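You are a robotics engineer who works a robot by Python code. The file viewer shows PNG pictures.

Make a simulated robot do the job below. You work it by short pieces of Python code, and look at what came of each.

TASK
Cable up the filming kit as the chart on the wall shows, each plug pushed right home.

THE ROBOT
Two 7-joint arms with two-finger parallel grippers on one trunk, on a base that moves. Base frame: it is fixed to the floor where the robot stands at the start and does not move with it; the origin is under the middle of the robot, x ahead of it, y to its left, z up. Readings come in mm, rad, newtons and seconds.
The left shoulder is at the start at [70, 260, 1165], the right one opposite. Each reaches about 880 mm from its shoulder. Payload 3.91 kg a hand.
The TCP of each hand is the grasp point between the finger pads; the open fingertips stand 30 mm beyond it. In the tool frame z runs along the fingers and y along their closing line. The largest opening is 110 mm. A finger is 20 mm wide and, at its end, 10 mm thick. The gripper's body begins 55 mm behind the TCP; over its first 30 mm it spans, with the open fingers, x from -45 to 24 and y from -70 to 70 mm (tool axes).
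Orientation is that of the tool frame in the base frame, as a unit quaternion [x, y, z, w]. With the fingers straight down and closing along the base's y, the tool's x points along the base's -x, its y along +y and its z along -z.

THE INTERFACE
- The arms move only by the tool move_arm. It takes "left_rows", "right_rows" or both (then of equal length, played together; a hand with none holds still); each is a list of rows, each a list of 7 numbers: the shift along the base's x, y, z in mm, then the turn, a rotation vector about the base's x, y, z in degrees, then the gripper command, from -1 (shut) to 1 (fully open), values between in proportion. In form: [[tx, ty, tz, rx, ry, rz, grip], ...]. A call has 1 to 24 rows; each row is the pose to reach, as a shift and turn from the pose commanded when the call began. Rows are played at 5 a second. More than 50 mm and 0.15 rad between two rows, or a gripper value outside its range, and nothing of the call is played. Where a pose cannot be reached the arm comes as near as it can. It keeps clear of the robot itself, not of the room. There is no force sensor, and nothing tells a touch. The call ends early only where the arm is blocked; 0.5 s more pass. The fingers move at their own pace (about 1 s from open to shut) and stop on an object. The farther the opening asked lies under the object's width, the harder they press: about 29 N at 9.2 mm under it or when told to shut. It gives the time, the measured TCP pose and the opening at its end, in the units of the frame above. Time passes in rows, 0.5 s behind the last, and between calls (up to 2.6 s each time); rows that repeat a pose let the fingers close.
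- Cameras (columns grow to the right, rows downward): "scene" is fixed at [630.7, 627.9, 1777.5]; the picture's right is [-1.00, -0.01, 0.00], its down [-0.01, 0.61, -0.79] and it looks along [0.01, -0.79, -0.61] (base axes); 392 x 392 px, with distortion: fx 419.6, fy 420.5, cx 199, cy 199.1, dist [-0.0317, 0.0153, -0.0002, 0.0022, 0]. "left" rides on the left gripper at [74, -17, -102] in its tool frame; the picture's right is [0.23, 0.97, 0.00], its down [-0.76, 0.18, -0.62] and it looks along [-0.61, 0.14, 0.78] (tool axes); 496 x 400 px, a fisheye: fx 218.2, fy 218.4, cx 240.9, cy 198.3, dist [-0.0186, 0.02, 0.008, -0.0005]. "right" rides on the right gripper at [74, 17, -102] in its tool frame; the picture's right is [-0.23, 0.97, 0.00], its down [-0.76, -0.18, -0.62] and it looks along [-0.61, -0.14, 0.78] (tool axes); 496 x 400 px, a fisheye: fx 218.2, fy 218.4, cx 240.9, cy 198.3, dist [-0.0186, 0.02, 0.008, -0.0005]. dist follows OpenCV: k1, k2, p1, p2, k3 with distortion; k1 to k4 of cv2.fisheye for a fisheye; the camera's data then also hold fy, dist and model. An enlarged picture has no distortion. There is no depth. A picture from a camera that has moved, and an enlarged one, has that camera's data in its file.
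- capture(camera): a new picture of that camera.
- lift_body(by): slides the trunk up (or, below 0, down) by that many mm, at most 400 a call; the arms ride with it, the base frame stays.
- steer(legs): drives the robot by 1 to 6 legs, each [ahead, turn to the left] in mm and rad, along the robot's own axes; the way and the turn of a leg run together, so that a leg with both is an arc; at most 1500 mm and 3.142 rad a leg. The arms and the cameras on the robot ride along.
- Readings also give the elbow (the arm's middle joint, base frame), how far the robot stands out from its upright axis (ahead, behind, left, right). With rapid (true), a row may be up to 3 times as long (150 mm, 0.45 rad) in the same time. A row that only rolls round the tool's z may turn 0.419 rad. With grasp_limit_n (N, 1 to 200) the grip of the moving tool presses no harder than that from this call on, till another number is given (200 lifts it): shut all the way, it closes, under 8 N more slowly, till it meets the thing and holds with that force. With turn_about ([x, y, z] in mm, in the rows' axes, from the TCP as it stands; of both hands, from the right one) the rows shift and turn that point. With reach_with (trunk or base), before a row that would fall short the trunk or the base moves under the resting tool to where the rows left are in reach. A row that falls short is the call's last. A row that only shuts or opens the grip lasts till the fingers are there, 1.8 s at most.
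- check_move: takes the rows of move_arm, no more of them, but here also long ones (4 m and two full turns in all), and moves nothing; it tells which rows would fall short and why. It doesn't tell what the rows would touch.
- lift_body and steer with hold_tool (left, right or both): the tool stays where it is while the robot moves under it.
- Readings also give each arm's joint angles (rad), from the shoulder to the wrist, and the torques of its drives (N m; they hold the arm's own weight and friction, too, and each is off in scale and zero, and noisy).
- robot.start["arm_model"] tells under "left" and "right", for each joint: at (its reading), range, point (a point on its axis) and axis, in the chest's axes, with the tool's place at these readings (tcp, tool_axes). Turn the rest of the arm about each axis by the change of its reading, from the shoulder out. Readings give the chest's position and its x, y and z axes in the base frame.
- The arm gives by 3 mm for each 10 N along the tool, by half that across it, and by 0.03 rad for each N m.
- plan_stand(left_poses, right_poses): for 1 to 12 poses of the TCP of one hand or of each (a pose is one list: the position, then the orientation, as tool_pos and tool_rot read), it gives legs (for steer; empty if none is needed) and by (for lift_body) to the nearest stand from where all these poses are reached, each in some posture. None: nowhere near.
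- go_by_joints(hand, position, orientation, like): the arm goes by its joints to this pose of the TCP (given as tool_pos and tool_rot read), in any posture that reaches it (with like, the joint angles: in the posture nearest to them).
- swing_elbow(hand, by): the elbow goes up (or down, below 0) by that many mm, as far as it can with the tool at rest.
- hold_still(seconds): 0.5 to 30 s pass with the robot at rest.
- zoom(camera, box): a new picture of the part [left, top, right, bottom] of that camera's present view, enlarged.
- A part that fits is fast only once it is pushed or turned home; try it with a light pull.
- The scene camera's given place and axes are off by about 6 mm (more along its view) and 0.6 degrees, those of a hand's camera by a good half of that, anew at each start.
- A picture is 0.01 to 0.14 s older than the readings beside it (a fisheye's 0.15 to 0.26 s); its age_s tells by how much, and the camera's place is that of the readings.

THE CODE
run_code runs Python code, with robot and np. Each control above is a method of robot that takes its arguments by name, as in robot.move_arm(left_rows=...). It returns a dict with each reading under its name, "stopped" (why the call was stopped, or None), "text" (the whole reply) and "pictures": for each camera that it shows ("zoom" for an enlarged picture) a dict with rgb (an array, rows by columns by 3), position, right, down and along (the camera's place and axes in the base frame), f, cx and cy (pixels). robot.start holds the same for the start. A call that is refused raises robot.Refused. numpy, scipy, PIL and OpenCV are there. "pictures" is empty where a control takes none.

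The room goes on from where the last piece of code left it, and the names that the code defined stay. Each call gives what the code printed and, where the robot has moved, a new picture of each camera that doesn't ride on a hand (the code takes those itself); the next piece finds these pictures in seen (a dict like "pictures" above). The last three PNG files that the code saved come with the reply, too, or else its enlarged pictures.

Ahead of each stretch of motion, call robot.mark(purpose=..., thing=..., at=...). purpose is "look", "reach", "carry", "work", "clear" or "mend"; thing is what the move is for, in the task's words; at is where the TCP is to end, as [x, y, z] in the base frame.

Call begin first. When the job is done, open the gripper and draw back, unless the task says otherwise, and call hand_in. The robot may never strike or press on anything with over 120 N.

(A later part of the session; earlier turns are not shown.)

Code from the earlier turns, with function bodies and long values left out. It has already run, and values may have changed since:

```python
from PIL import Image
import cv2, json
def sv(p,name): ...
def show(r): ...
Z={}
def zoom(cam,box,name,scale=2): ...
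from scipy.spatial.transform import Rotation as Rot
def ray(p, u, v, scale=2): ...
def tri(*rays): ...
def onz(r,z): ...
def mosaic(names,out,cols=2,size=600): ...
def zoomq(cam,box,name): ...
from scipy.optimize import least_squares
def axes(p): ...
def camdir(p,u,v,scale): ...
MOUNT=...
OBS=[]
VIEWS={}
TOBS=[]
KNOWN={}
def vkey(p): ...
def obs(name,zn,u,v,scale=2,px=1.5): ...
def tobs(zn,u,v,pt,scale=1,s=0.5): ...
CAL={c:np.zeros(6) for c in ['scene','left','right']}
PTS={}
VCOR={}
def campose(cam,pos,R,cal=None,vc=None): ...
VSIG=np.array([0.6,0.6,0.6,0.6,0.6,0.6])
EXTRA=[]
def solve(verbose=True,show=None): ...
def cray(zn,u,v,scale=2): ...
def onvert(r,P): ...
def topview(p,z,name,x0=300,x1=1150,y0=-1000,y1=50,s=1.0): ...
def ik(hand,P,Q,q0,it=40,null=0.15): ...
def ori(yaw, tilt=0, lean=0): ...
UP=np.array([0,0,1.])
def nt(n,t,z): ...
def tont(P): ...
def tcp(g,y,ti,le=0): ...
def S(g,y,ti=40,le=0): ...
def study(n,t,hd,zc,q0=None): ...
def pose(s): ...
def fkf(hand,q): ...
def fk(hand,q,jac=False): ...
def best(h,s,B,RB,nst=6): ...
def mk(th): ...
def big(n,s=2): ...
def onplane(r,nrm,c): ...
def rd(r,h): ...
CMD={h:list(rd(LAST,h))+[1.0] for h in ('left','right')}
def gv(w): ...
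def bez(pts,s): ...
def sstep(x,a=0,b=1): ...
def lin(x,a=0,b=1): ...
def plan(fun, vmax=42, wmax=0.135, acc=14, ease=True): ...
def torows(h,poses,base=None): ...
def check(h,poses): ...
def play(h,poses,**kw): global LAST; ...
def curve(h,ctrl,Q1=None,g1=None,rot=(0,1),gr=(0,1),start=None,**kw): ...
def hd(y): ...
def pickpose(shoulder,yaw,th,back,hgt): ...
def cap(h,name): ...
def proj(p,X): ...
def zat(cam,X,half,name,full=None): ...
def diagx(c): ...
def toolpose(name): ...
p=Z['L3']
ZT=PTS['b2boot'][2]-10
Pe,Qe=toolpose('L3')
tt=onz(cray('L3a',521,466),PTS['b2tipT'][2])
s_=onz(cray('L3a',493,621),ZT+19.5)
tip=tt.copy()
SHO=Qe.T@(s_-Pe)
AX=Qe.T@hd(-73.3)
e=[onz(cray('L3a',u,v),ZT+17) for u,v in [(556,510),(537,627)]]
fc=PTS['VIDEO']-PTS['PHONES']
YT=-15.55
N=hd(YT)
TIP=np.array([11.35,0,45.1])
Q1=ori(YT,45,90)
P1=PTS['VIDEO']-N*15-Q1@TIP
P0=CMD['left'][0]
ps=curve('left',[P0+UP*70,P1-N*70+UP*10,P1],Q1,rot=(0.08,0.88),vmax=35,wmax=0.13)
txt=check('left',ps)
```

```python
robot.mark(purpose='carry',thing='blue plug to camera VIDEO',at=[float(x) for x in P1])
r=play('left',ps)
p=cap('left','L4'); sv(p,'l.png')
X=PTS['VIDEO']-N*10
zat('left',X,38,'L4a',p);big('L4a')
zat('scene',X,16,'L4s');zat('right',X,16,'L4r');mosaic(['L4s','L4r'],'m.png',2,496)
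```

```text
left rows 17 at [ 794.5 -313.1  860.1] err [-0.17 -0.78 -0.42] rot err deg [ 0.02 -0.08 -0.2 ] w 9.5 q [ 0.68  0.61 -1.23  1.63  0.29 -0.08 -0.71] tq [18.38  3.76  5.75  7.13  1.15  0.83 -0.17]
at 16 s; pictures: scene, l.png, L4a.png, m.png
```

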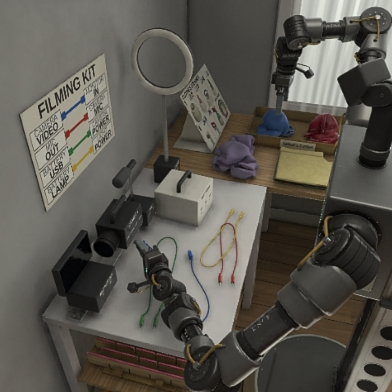

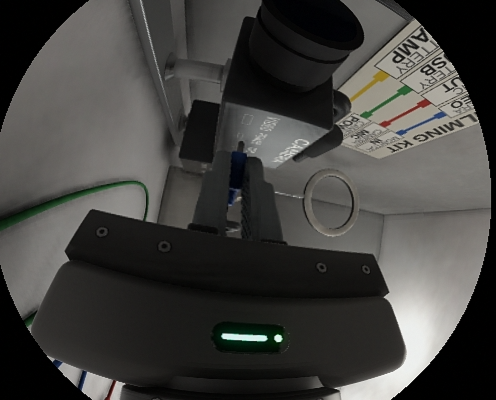

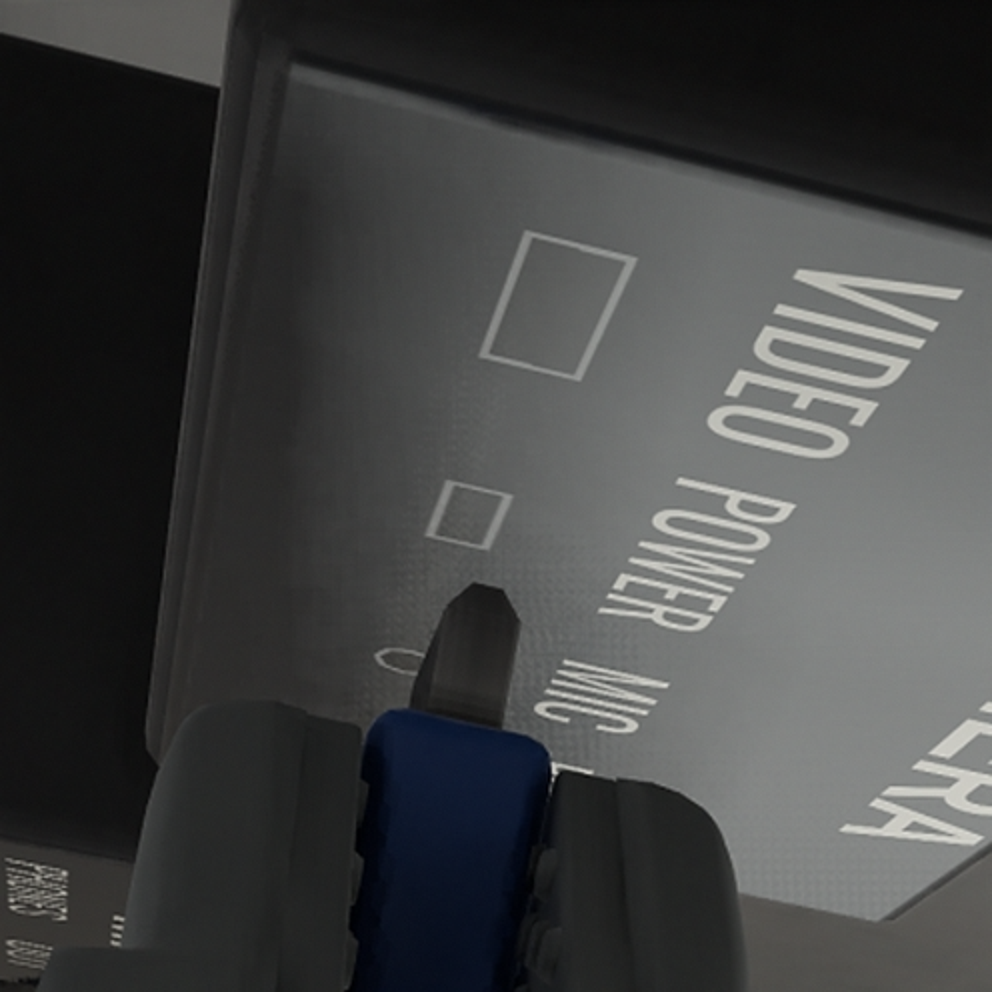

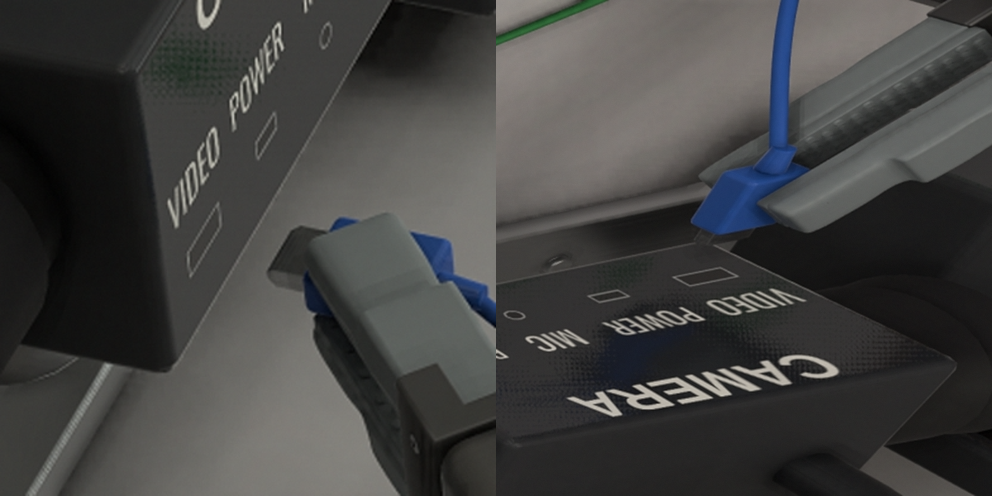

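```python
c4=[(525,229),(637,257),(581,382),(479,357)]
obs('VIDEO','L4a',*diagx(c4));obs('POWER','L4a',*diagx([(445,480),(513,494),(490,551),(425,538)]))
# corners: TL = top and left as seen from the robot
for n,(a,b) in dict(V_BL=(c4[0],(480,822)),V_TL=(c4[1],(421,774)),V_TR=(c4[2],(526,711)),V_BR=(c4[3],(576,762))).items():
    obs(n,'L4a',*a,px=2);obs(n,'L2b',*b,px=2)
solve(show=['VIDEO','POWER','V_BL','V_TL','V_TR','V_BR'])
Pe,Qe=toolpose('L4'); print(Pe,Pe-CMD['left'][0],Rot.from_matrix(Qe@CMD['left'][1].T).as_rotvec(degrees=True))
print('tip-socket (n,t,z)',tont(Pe+Qe@TIP-PTS['VIDEO']))
def boxlines(o,a,b,c,a0,a1,hb,hc):
    L=[]
    for aa in (a0,a1):
        q=[o+a*aa+b*hb*i+c*hc*j for i,j in [(1,1),(1,-1),(-1,-1),(-1,1)]]; L+=[(q[i],q[(i+1)%4]) for i in range(4)]
    L+=[(o+a*a0+b*hb*i+c*hc*j,o+a*a1+b*hb*i+c*hc*j) for i,j in [(1,1),(1,-1),(-1,-1),(-1,1)]]
    return L
def overlay(zn,lines,scale=2,pts=(),gamma=0.7):
    p=Z[zn]; a=(255*(np.asarray(p['rgb'])/255.)**gamma).astype(np.uint8); im=cv2.resize(a,None,fx=scale,fy=scale,interpolation=cv2.INTER_CUBIC)
    f=lambda X:tuple(int(round(x*16)) for x in (proj(p,np.array(X,float))+0.5)*scale-0.5)
    for a,b in lines: cv2.line(im,f(a),f(b),(255,255,0),1,cv2.LINE_AA,4)
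    for X in pts: cv2.circle(im,f(X),40,(255,0,0),1,cv2.LINE_AA,4)
    return im
def stack(ims,name):
    h=max(i.shape[0] for i in ims); Image.fromarray(np.hstack([np.pad(i,((0,h-i.shape[0]),(0,0),(0,0))) for i in ims])).save(name)
a=Qe@AX; c=Qe[:,1]; b=np.cross(a,c); o=Pe+Qe@TIP
Ls=boxlines(o,a,b,c,-10.3,-2,7,2.3)+boxlines(o,a,b,c,-35.5,-10.3,10,5.2)+boxlines(o,a,b,c,0,0,5.7,1)
zat('scene',PTS['VIDEO']-N*22,11,'L4s');zat('right',PTS['VIDEO']-N*22,10,'L4r')
stack([overlay('L4s',Ls,2,[PTS['VIDEO']]),overlay('L4r',Ls,2,[PTS['VIDEO']])[100:884,100:884]],'m.png');stack([overlay('L4a',Ls,2,[PTS['VIDEO']])],'m2.png')
```

```text
cost 28.4 n 105
scene [ 5.35 -0.57 -5.35  1.46 14.66  6.13] +- [2.75 2.35 2.29 1.69 1.95 1.67]
left [ 2.48 -0.93 -0.01 -1.29  1.54 -2.15] +- [0.33 0.41 0.58 2.15 1.5  1.63]
right [-1.87  2.34 -0.49 -1.11 -4.22 -2.66] +- [0.44 0.5  0.65 2.54 1.91 1.81]
VIDEO [ 842.53 -349.88  860.63] +- [0.84 0.83 0.78] res mm [0.14 0.06 0.23 0.01]
POWER [ 833.66 -381.81  860.56] +- [0.82 0.86 0.78] res mm [0.01 0.27 0.19 0.01]
V_BL [ 844.7  -341.56  857.2 ] +- [0.87 0.99 0.79] res mm [0.   0.05]
V_TL [ 844.68 -341.66  863.93] +- [0.87 0.98 0.8 ] res mm [0.   0.03]
V_TR [ 840.24 -357.8   864.04] +- [0.85 0.99 0.8 ] res mm [0.01 0.12]
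V_BR [ 840.26 -357.61  857.23] +- [0.85 1.   0.79] res mm [0.01 0.11]
[ 791.65 -312.92  858.77] [-3.03 -0.61 -1.76] [ 0.08 -0.07 -0.18]
tip-socket (n,t,z) [-19.09  -2.03  -1.87]
at 16 s; pictures: m.png, m2.png
```

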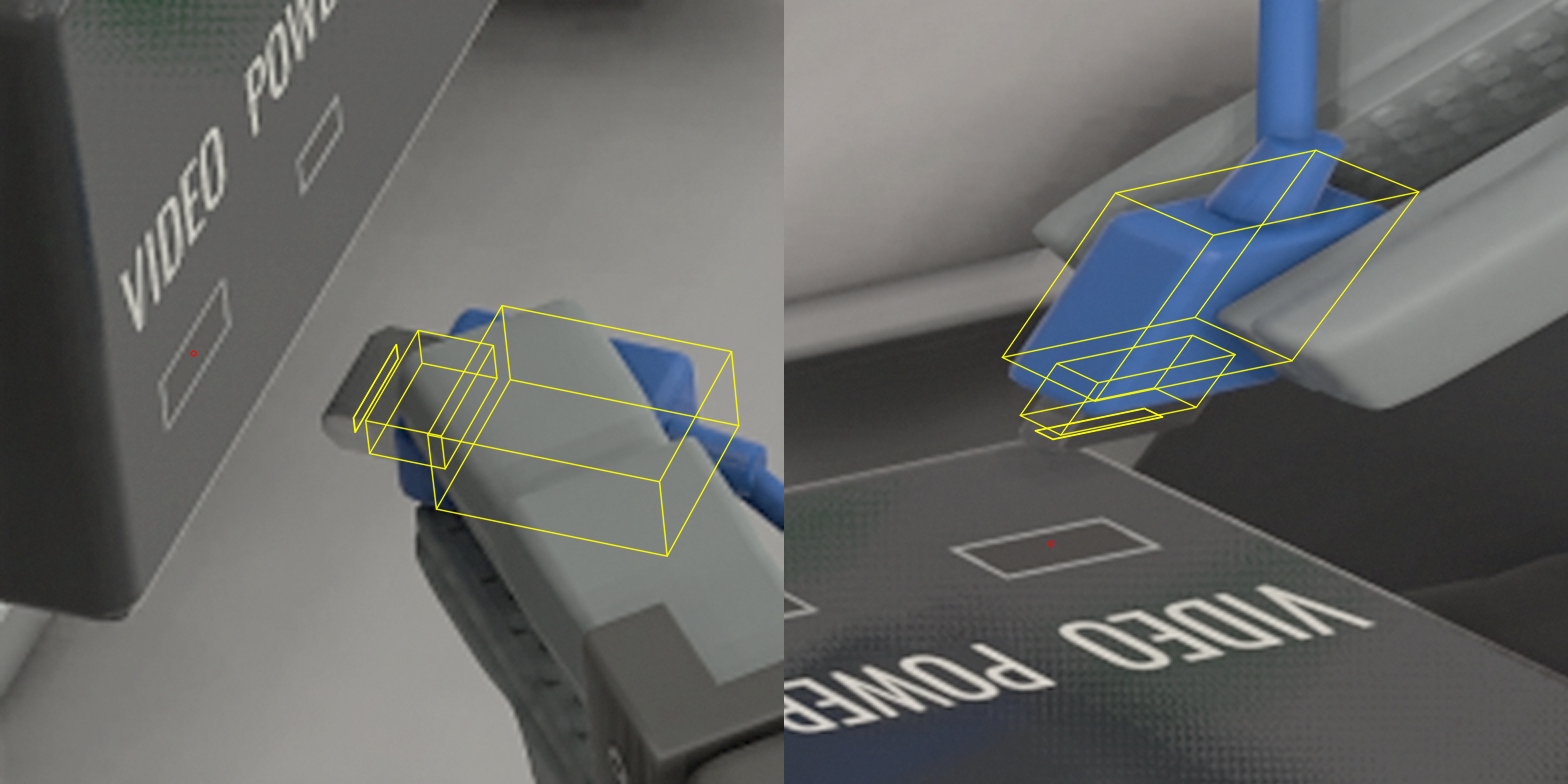

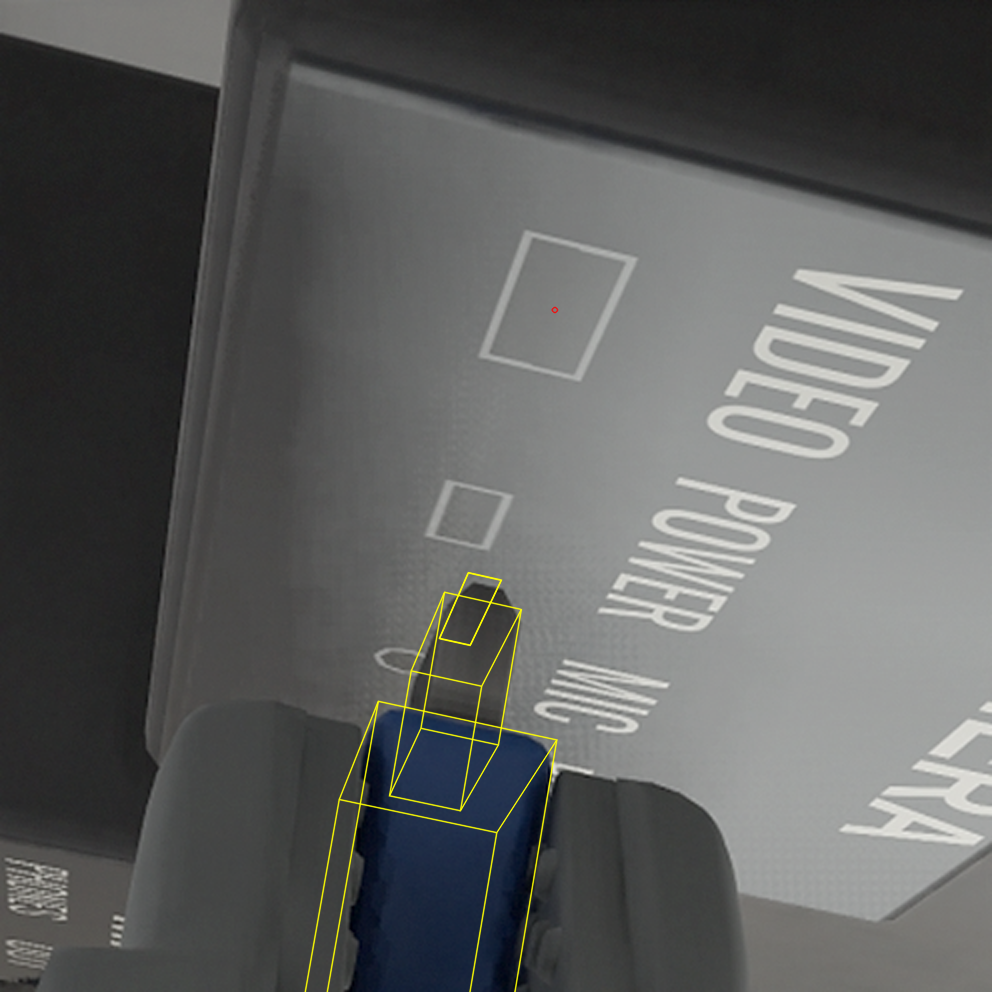

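```python
p=cap('left','L5'); print(p['position'],Z['L4']['position'],p['age_s'],Z['L4']['age_s'],Z['L4a']['age_s'])
q=zat('left',PTS['VIDEO']-N*10,38,'L5a',Z['L4']);print({k:(q[k],Z['L4a'][k]) for k in ('f','cx','cy')})
big('L5a')
```

```text
[ 809.1 -187.3  842.9] [ 809.1 -187.3  842.9] 0.234 0.234 0.234
{'f': (1248.0, 1272.3), 'cx': (218.7, 236.7), 'cy': (662.4, 634.5)}
at 16 s; pictures: L5a.png
```

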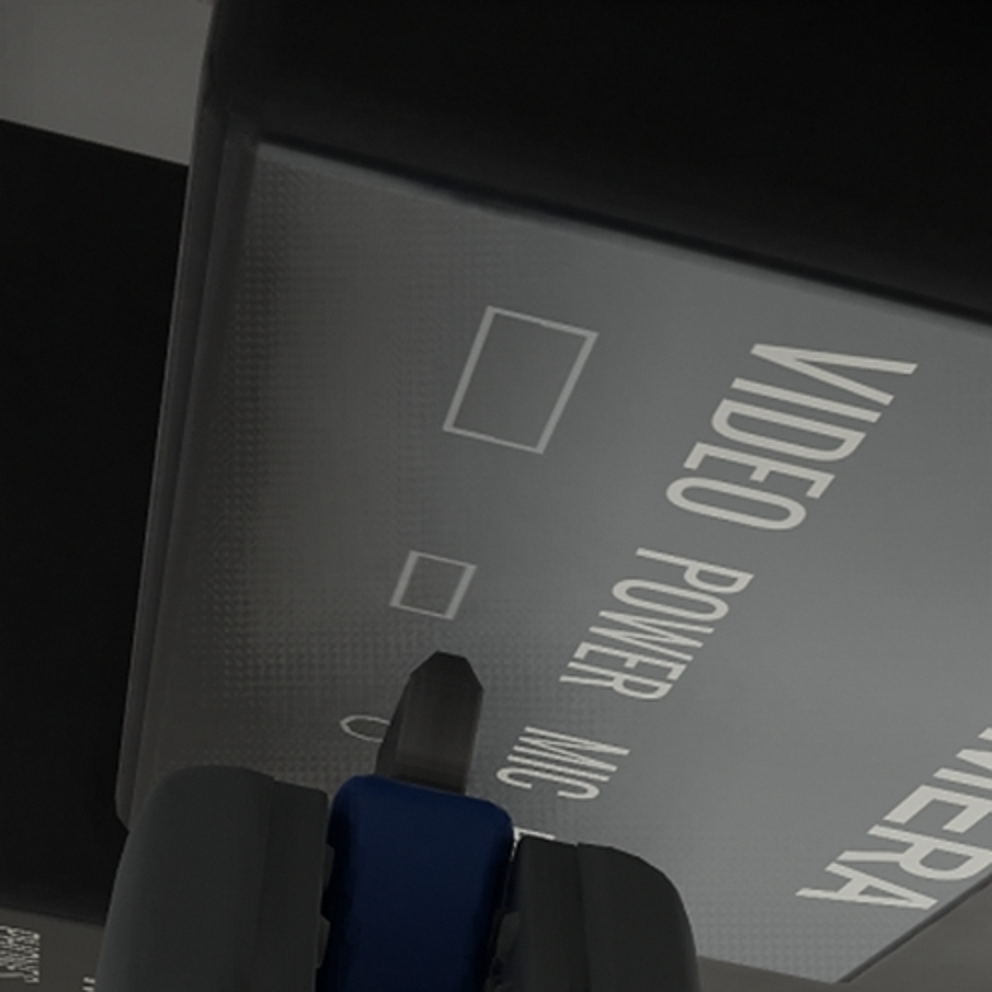

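```python
r=robot.hold_still(seconds=0.5); print(r['text']); LAST=r
p=cap('left','L5'); print(p['position'],p['age_s'])
q=zat('left',PTS['VIDEO']-N*10,38,'L5b',Z['L4']);big('L5b')
zat('scene',PTS['VIDEO']-N*22,11,'L5s');zat('right',PTS['VIDEO']-N*22,10,'L5r')
stack([overlay('L5s',Ls,2,[PTS['VIDEO']]),overlay('L5r',Ls,2,[PTS['VIDEO']])[100:884,100:884]],'m.png')
```

```text
time_s: 16.4
left_tool_pos: [794.3, -313.3, 860.0]
left_tool_rot: [0.685, 0.179, 0.179, 0.683]
left_gripper_width: 9.5
left_joint angles: [0.679, 0.604, -1.232, 1.632, 0.295, -0.082, -0.716]
left_joint torques: [18.12, 4.76, 5.66, 7.5, 1.23, 0.91, -0.13]
left_elbow: [587.4, 132.8, 915.0]
right_tool_pos: [313.9, -805.1, 1137.3]
right_tool_rot: [0.175, 0.985, -0.001, 0.0]
right_gripper_width: 110.1
right_joint angles: [-0.014, 2.255, 0.136, 1.965, -1.367, 0.665, 2.091]
right_joint torques: [9.89, 20.06, 6.06, -2.57, -0.03, -0.02, 0.05]
right_elbow: [71.0, -744.2, 1406.5]
trunk travel left (down, up): [-675.0, 265.0]
robot x, y, heading: [166.9, -191.2, -0.352]
stands out: [661.0, 284.0, 530.0, 633.0]
chest position: [166.3, -189.7, 1164.7]
chest axes: [[0.9384, -0.3457, -0.0002], [0.3457, 0.9384, 0.0001], [0.0001, -0.0002, 1.0]]
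[ 808.9 -187.5  843. ] 0.213
at 16 s; pictures: scene, L5b.png, m.png
```

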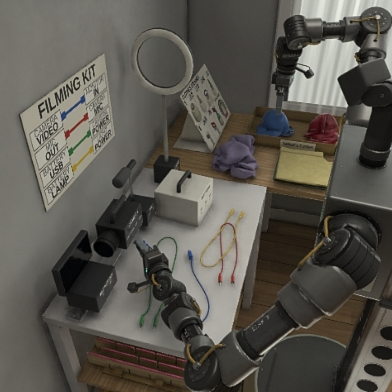

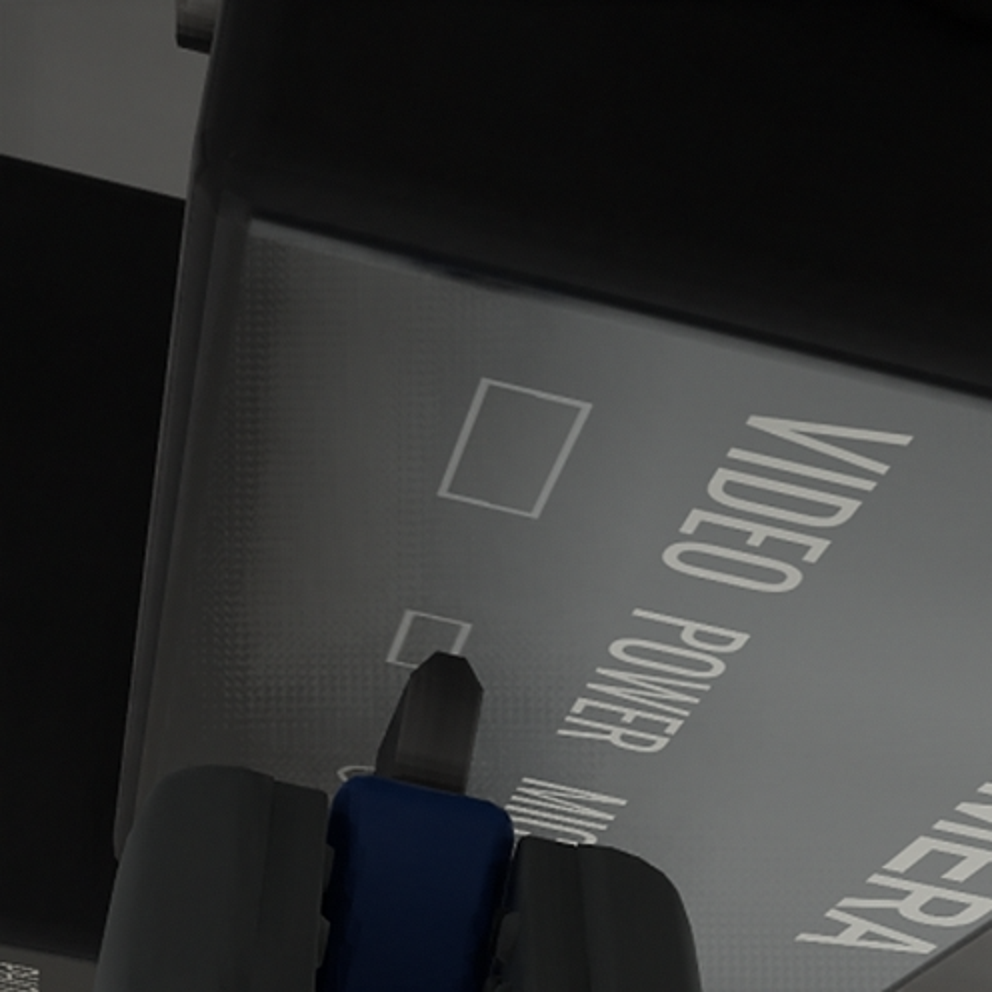

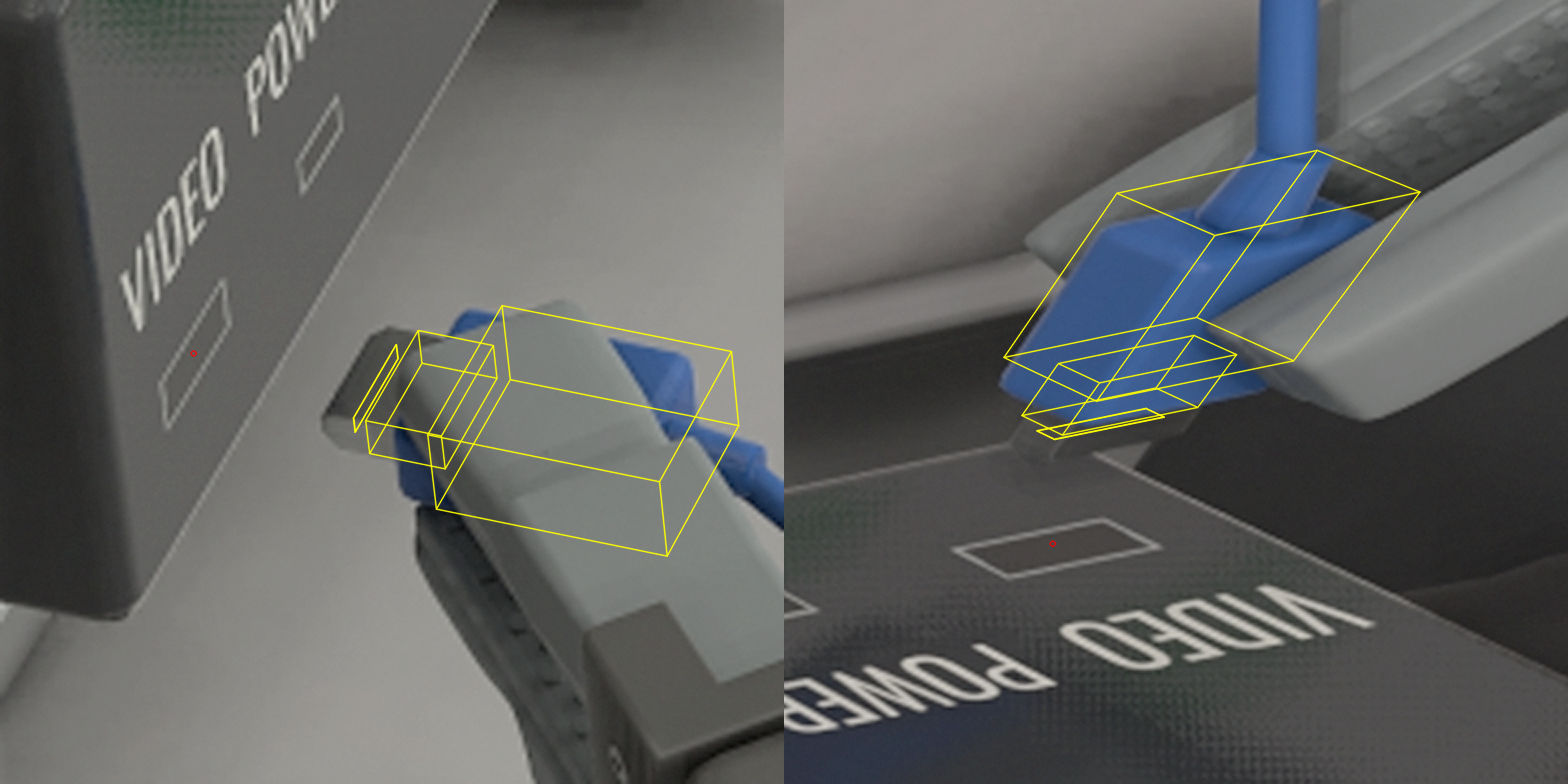

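```python
import inspect
VS={}
def solve(verbose=True,show=None):
    cnt={}
    for o in OBS: cnt.setdefault(o[0],set()).add(o[1])
    names=[n for n in cnt if len(cnt[n])>1 or n in KNOWN]
    O=[o for o in OBS if o[0] in names]
    vks=[k for k in VIEWS if k[0]!='scene' and any(o[1]==k for o in O)]
    for n in names:
        if n not in PTS:
            if n in KNOWN and len(cnt[n])<2: PTS[n]=KNOWN[n][0].copy(); continue
            rs=[]
            for o in O:
                if o[0]==n:
                    c,pos,R=VIEWS[o[1]]; P,Q=campose(c,pos,R); rs.append((P,Q@o[2]))
            PTS[n]=tri(*rs)[0]
    cams=['scene','left','right']
    x0=np.concatenate([CAL[c] for c in cams]+[VCOR.get(k,np.zeros(6)) for k in vks]+[PTS[n] for n in names])
    ni={n:i for i,n in enumerate(names)}; allv=list(dict.fromkeys(o[1] for o in O)); vi={k:i for i,k in enumerate(allv)}
    oi=np.array([ni[o[0]] for o in O]); ov=np.array([vi[o[1]] for o in O]); od=np.array([o[2] for o in O]); osg=np.array([o[3] for o in O])
    e1=np.cross(od,[0,1,0.]); e1/=np.linalg.norm(e1,axis=1)[:,None]; e2=np.cross(od,e1)
    VP=np.array([VIEWS[k][1] for k in allv]); VR=np.array([VIEWS[k][2] for k in allv]); vcam=np.array([cams.index(k[0]) for k in allv])
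    vidx=np.array([vks.index(k) if k in vks else len(vks) for k in allv]); vsg=np.array([VS.get(k,VSIG) for k in vks])
    TC=np.array([cams.index(t[0]) for t in TOBS]); TP=np.array([t[1] for t in TOBS]); TD=np.array([t[2] for t in TOBS]); TS=np.array([t[3] for t in TOBS])
    MP=np.array([MOUNT[t[0]][0] for t in TOBS]); MR=np.array([MOUNT[t[0]][1] for t in TOBS])
    nv=len(vks)
    def res(x,full=False):
        cal=x[:18].reshape(3,6); vc=np.vstack([x[18:18+6*nv].reshape(-1,6),np.zeros((1,6))]); X=x[18+6*nv:].reshape(-1,3)
        CR=Rot.from_rotvec(cal[:,3:]*1e-3).as_matrix()
        R=Rot.from_rotvec(vc[vidx,3:]*1e-3).as_matrix()@VR
        P=VP+vc[vidx,:3]+np.einsum('nij,nj->ni',R,cal[vcam,:3]); Q=R@CR[vcam]
        d=np.einsum('nij,ni->nj',Q[ov],X[oi]-P[ov]); L=np.linalg.norm(d,axis=1); d=d/L[:,None]
        r=np.stack([(d*e1).sum(1),(d*e2).sum(1)],1)
        if full: return r*L[:,None],r/osg[:,None]
        out=[(r/osg[:,None]).ravel()]
        P_=MP+np.einsum('nij,nj->ni',MR,cal[TC,:3]); Q_=MR@CR[TC]
        out.append((np.cross(np.einsum('nij,ni->nj',Q_,TP-P_),TD)/TS[:,None]).ravel())
        for n,(k,s) in KNOWN.items():
            if n in ni: out.append((X[ni[n]]-k)/s)
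        out.append(cal[0]/[5,5,8,9,9,9]); out+= [cal[i]/[3,3,4,5,5,5] for i in (1,2)]
        out.append((vc[:-1]/vsg).ravel())
        for f in EXTRA: out.append(np.atleast_1d(f(lambda n:X[ni[n]])))
        return np.concatenate(out)
    s=least_squares(res,x0,loss='soft_l1',f_scale=2.5,x_scale='jac',max_nfev=40)
    for i,c in enumerate(cams): CAL[c]=s.x[6*i:6*i+6].copy()
    for i,k in enumerate(vks): VCOR[k]=s.x[18+6*i:24+6*i].copy()
    X=s.x[18+6*nv:].reshape(-1,3)
    C=np.linalg.pinv(s.jac.T@s.jac); sd=np.sqrt(np.diag(C))
    for n in names: PTS[n]=X[ni[n]].copy()
    mm,nr=res(s.x,True)
    if verbose:
        print('cost',round(s.cost,1),'n',len(O))
        for i,c in enumerate(cams): print(c,CAL[c],'+-',sd[6*i:6*i+6])
        for n in names:
            if show is None or n in show: print(n,PTS[n],'+-',sd[18+6*nv+3*ni[n]:][:3],'res mm',np.linalg.norm(mm[oi==ni[n]],axis=1))
VSIG=np.array([.8,.8,.8,.8,.8,.8])
for k in ('L2','L4'): VS[vkey(Z[k])]=np.array([4,4,4,2,2,2.])
for k in ('l1a','r1a'): VS[vkey(Z[k])]=np.array([2,2,1,1,1,3.])
c5=[(483,378),(593,403),(539,519),(437,494)]
obs('VIDEO','L5b',*diagx(c5))
for n,a in zip(['V_BL','V_TL','V_TR','V_BR'],c5): obs(n,'L5b',*a,px=2)
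EXTRA.append(lambda g:np.array([g('VIDEO')[2]-g('POWER')[2],g('VIDEO')[2]-g('MIC')[2],g('VIDEO')[2]-g('PHONES')[2],g('monIN')[2]-g('monOUT')[2]])/0.1)
solve(show=['VIDEO','POWER','b2boot','b2tipT'])
for k in ('L2','L3','L4','L5','l1a','r1a'): print(k,VCOR[vkey(Z[k])])
ZT=PTS['b2boot'][2]-10
Pe3,Qe3=toolpose('L3'); tt=onz(cray('L3a',521,466),PTS['b2tipT'][2]); tt[2]=ZT+10; print('TIP',Qe3.T@(tt-Pe3)); TIP=Qe3.T@(tt-Pe3); TIP[1]=0
Pe,Qe=toolpose('L5'); print(Pe,Pe-CMD['left'][0],Rot.from_matrix(Qe@CMD['left'][1].T).as_rotvec(degrees=True))
print('tip-socket (n,t,z)',tont(Pe+Qe@TIP-PTS['VIDEO']))
a=Qe@AX; c=Qe[:,1]; b=np.cross(a,c); o=Pe+Qe@TIP
def bluelines(o,a,b,c): return boxlines(o,a,b,c,-10,-2,7,2.3)+boxlines(o,a,b,c,-35.2,-10,10,5.1)+boxlines(o,a,b,c,0,0,5.5,1)
Ls=bluelines(o,a,b,c)
stack([overlay('L5s',Ls,2,[PTS['VIDEO']]),overlay('L5r',Ls,2,[PTS['VIDEO']])[100:884,100:884]],'m.png');stack([overlay('L5b',Ls,2,[PTS['VIDEO']])],'m2.png')
```

```text
cost 21.9 n 110
scene [ 7.64  0.16 -2.81  1.99 13.42  6.18] +- [2.88 2.39 2.05 1.71 2.08 1.77]
left [ 2.5  -0.94 -0.09 -1.21  1.79 -2.19] +- [0.33 0.44 0.58 2.31 1.55 1.77]
right [-2.18  2.54 -0.52  0.16 -2.25 -3.35] +- [0.45 0.49 0.65 2.43 1.97 2.  ]
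b2boot [ 641.48 -355.29  770.16] +- [0.58 0.68 0.89] res mm [0.33 0.28 0.14 0.06]
VIDEO [ 841.31 -349.14  861.65] +- [0.66 0.93 0.7 ] res mm [0.1  0.18 0.1  0.02 0.02]
POWER [ 832.47 -380.97  861.64] +- [0.65 0.95 0.7 ] res mm [0.07 0.27 0.13 0.01]
b2tipT [ 653.17 -399.1   774.91] +- [0.56 0.74 0.92] res mm [0.12 0.19 0.23 0.03]
L2 [ 0.56  0.99  1.31  1.39 -1.31 -0.09]
L3 [-0.4   0.16  0.48 -0.09  0.14 -0.29]
L4 [-3.98 -0.29  0.09  0.01  0.   -0.06]
L5 [ 0.2  -0.05 -0.39  0.05  0.02  0.02]
l1a [-0.14  0.52 -0.13 -0.05  0.14  2.7 ]
r1a [ 1.68 -1.33  0.12 -0.24 -0.26  0.81]
TIP [11.6   0.21 44.43]
[ 794.44 -312.76  859.29] [-0.23 -0.44 -1.23] [ 0.13 -0.11 -0.16]
tip-socket (n,t,z) [-15.35  -0.84  -2.38]
at 16 s; pictures: m.png, m2.png
```

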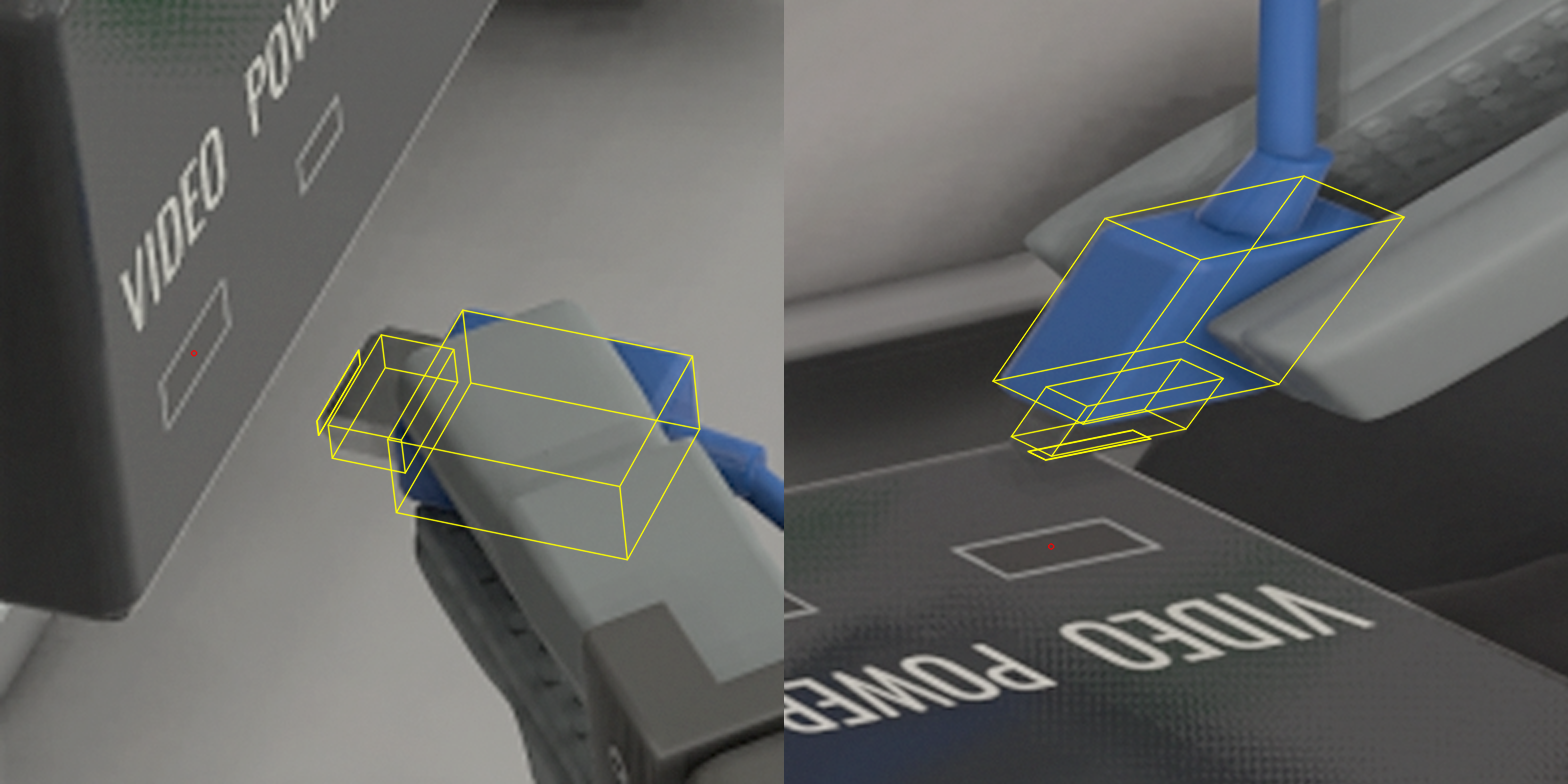

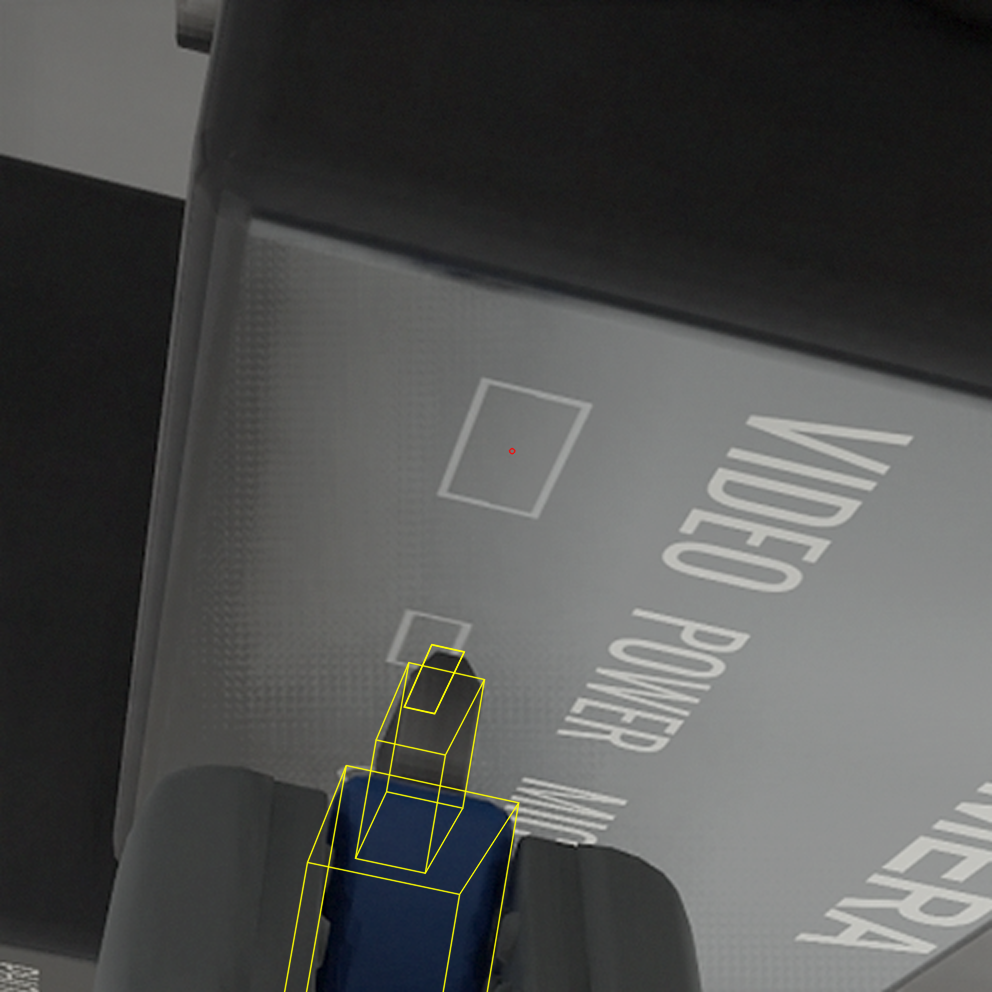

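```python
def settle(ps): return ps+[ps[-1]]
P0=CMD['left'][0]; P1=P0+nt(13.5,1.1,2.3)
Q1=Rot.from_rotvec([-0.1,0.1,0.15],degrees=True).as_matrix()@CMD['left'][1]; P1=P1+CMD['left'][1]@TIP-Q1@TIP
ps=settle(curve('left',[P0+nt(6,1.1,2.3),P1],Q1,vmax=9))
robot.mark(purpose='carry',thing='blue plug to camera VIDEO',at=[float(x) for x in P1])
r=play('left',ps)
p=cap('left','L6');zat('left',PTS['VIDEO']-N*8,38,'L6a',p)
zat('scene',PTS['VIDEO']-N*12,11,'L6s');zat('right',PTS['VIDEO']-N*12,10,'L6r')
stack([overlay('L6s',[],2),overlay('L6r',[],2)[100:884,100:884]],'m.png');stack([overlay('L6a',[],2)],'m2.png')
```

```text
left rows 5 at [ 807.2 -313.6  862.5] err [-0.69  1.36 -0.32] rot err deg [ 0.28 -0.14  0.32] w 9.5 q [ 0.7   0.59 -1.22  1.59  0.28 -0.07 -0.7 ] tq [17.88  4.9   5.97  7.48  1.21  0.97 -0.03]
at 18 s; pictures: scene, m.png, m2.png
```

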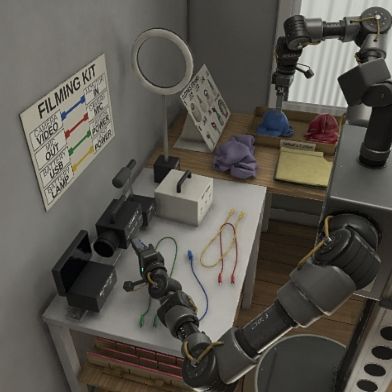

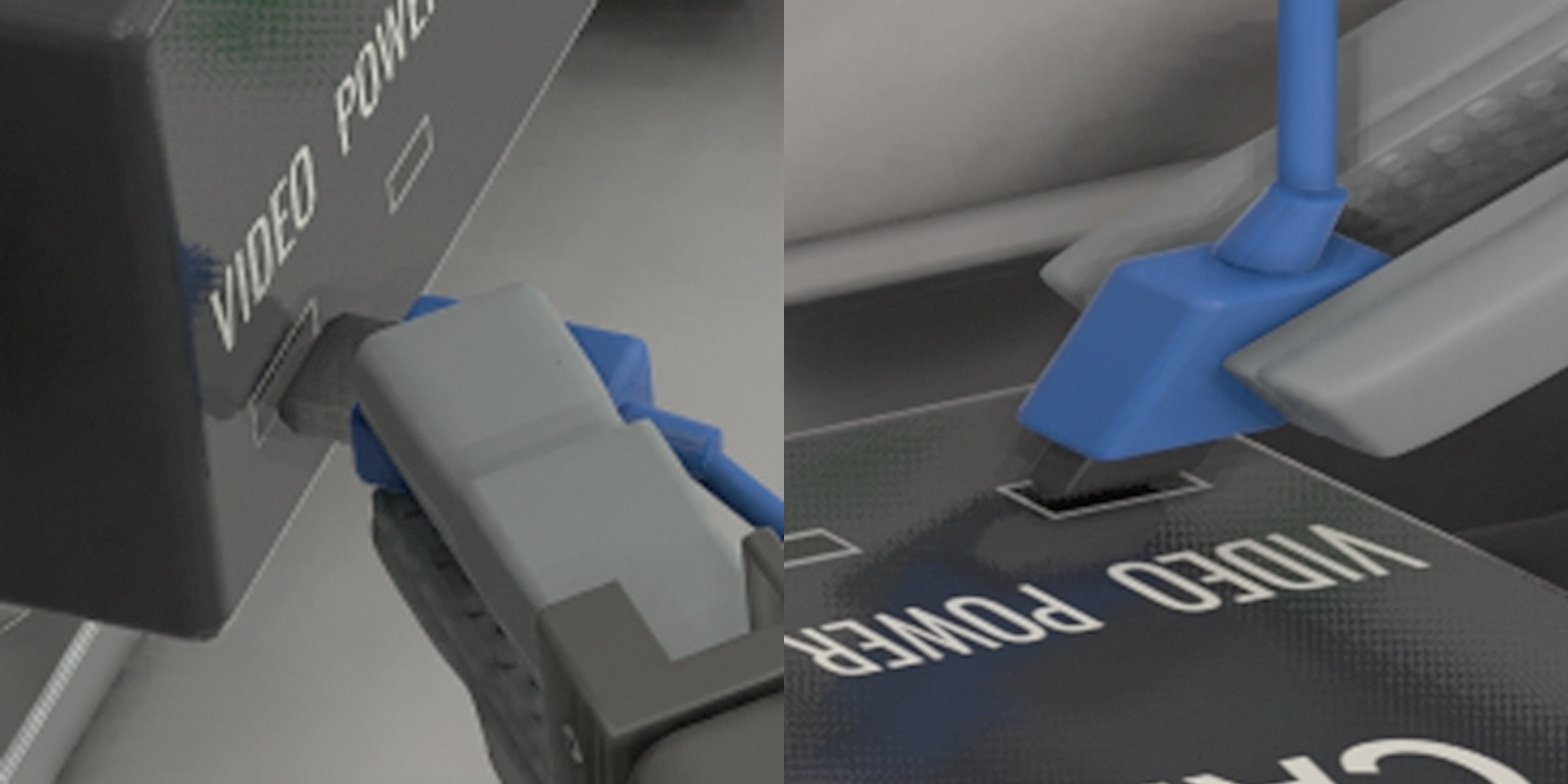

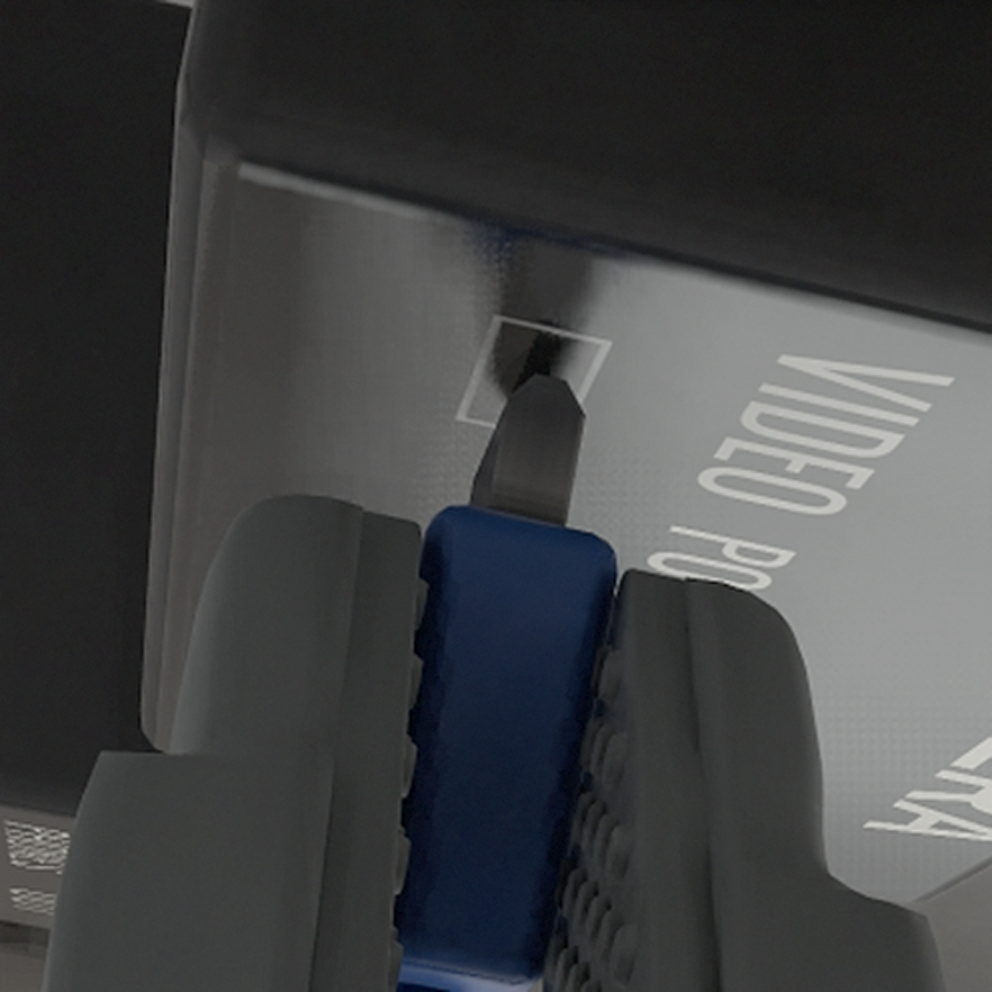

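```python
obs('V_BL','L6a',496,315,px=2);obs('V_TL','L6a',612,341,px=2);obs('V_BR','L6a',455,420,px=2)
solve(False)
Pe,Qe=toolpose('L6'); print(Pe-CMD['left'][0],Rot.from_matrix(Qe@CMD['left'][1].T).as_rotvec(degrees=True),VCOR[vkey(Z['L6'])])
print('tip-socket (n,t,z)',tont(Pe+Qe@TIP-PTS['VIDEO']),'axis',tont(Qe@AX))
a=Qe@AX; c=Qe[:,1]; b=np.cross(a,c); o=Pe+Qe@TIP
Ls=bluelines(o,a,b,c)
stack([overlay('L6s',Ls,2,[PTS['VIDEO']]),overlay('L6r',Ls,2,[PTS['VIDEO']])[100:884,100:884]],'m.png')
```

```text
[ 0.19 -0.36 -0.68] [ 0.26 -0.13  0.19] [-0.46 -0.09 -0.21  0.02 -0.   -0.05]
tip-socket (n,t,z) [-1.57  0.61  0.3 ] axis [ 1.    0.01 -0.  ]
at 18 s; pictures: m.png
```

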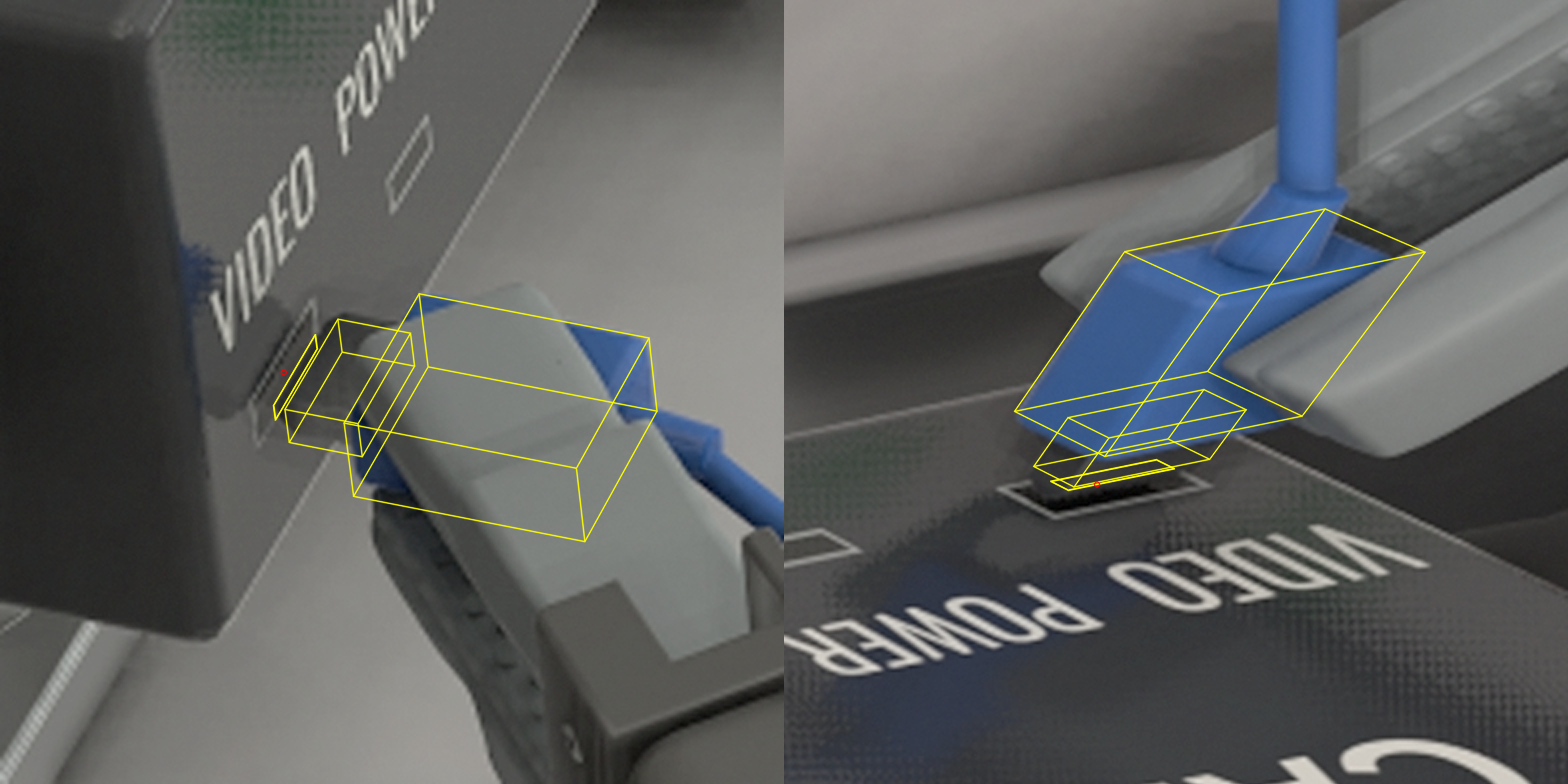

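```python
def line(h,d,step=3.0,g=None):
    P0,Q0,g0=CMD[h]; n=max(1,int(np.ceil(np.linalg.norm(d)/step)))
    return [(P0+np.array(d)*(i+1)/n,Q0,g0 if g is None else g) for i in range(n)]
P0=CMD['left'][0]; Q0=CMD['left'][1]
ps=[(P0+nt(n_,-0.35,-0.2),Q0,-1.) for n_ in (2,4.5,7.5,10.5,13,14.8,14.8)]
robot.mark(purpose='work',thing='blue plug into camera VIDEO',at=[float(x) for x in ps[-1][0]])
r=play('left',ps)
print(tont(rd(r,'left')[0]-CMD['left'][0]))
p=cap('left','L7');zat('left',PTS['VIDEO']-N*8,38,'L7a',p)
zat('scene',PTS['VIDEO']-N*12,11,'L7s');zat('right',PTS['VIDEO']-N*12,10,'L7r')
stack([overlay('L7s',[],2),overlay('L7r',[],2)[100:884,100:884]],'m.png');stack([overlay('L7a',[],2)],'m2.png')
```

```text
left rows 7 at [ 818.2 -317.7  860.7] err [-3.85  1.56 -1.92] rot err deg [ 0.2  -0.16 -0.37] w 9.5 q [ 0.72  0.58 -1.22  1.55  0.26 -0.04 -0.68] tq [21.38  4.41  7.87  3.83  1.93 -0.28 -0.13]
[-4.13  0.47 -1.92]
at 20 s; pictures: scene, m.png, m2.png
```

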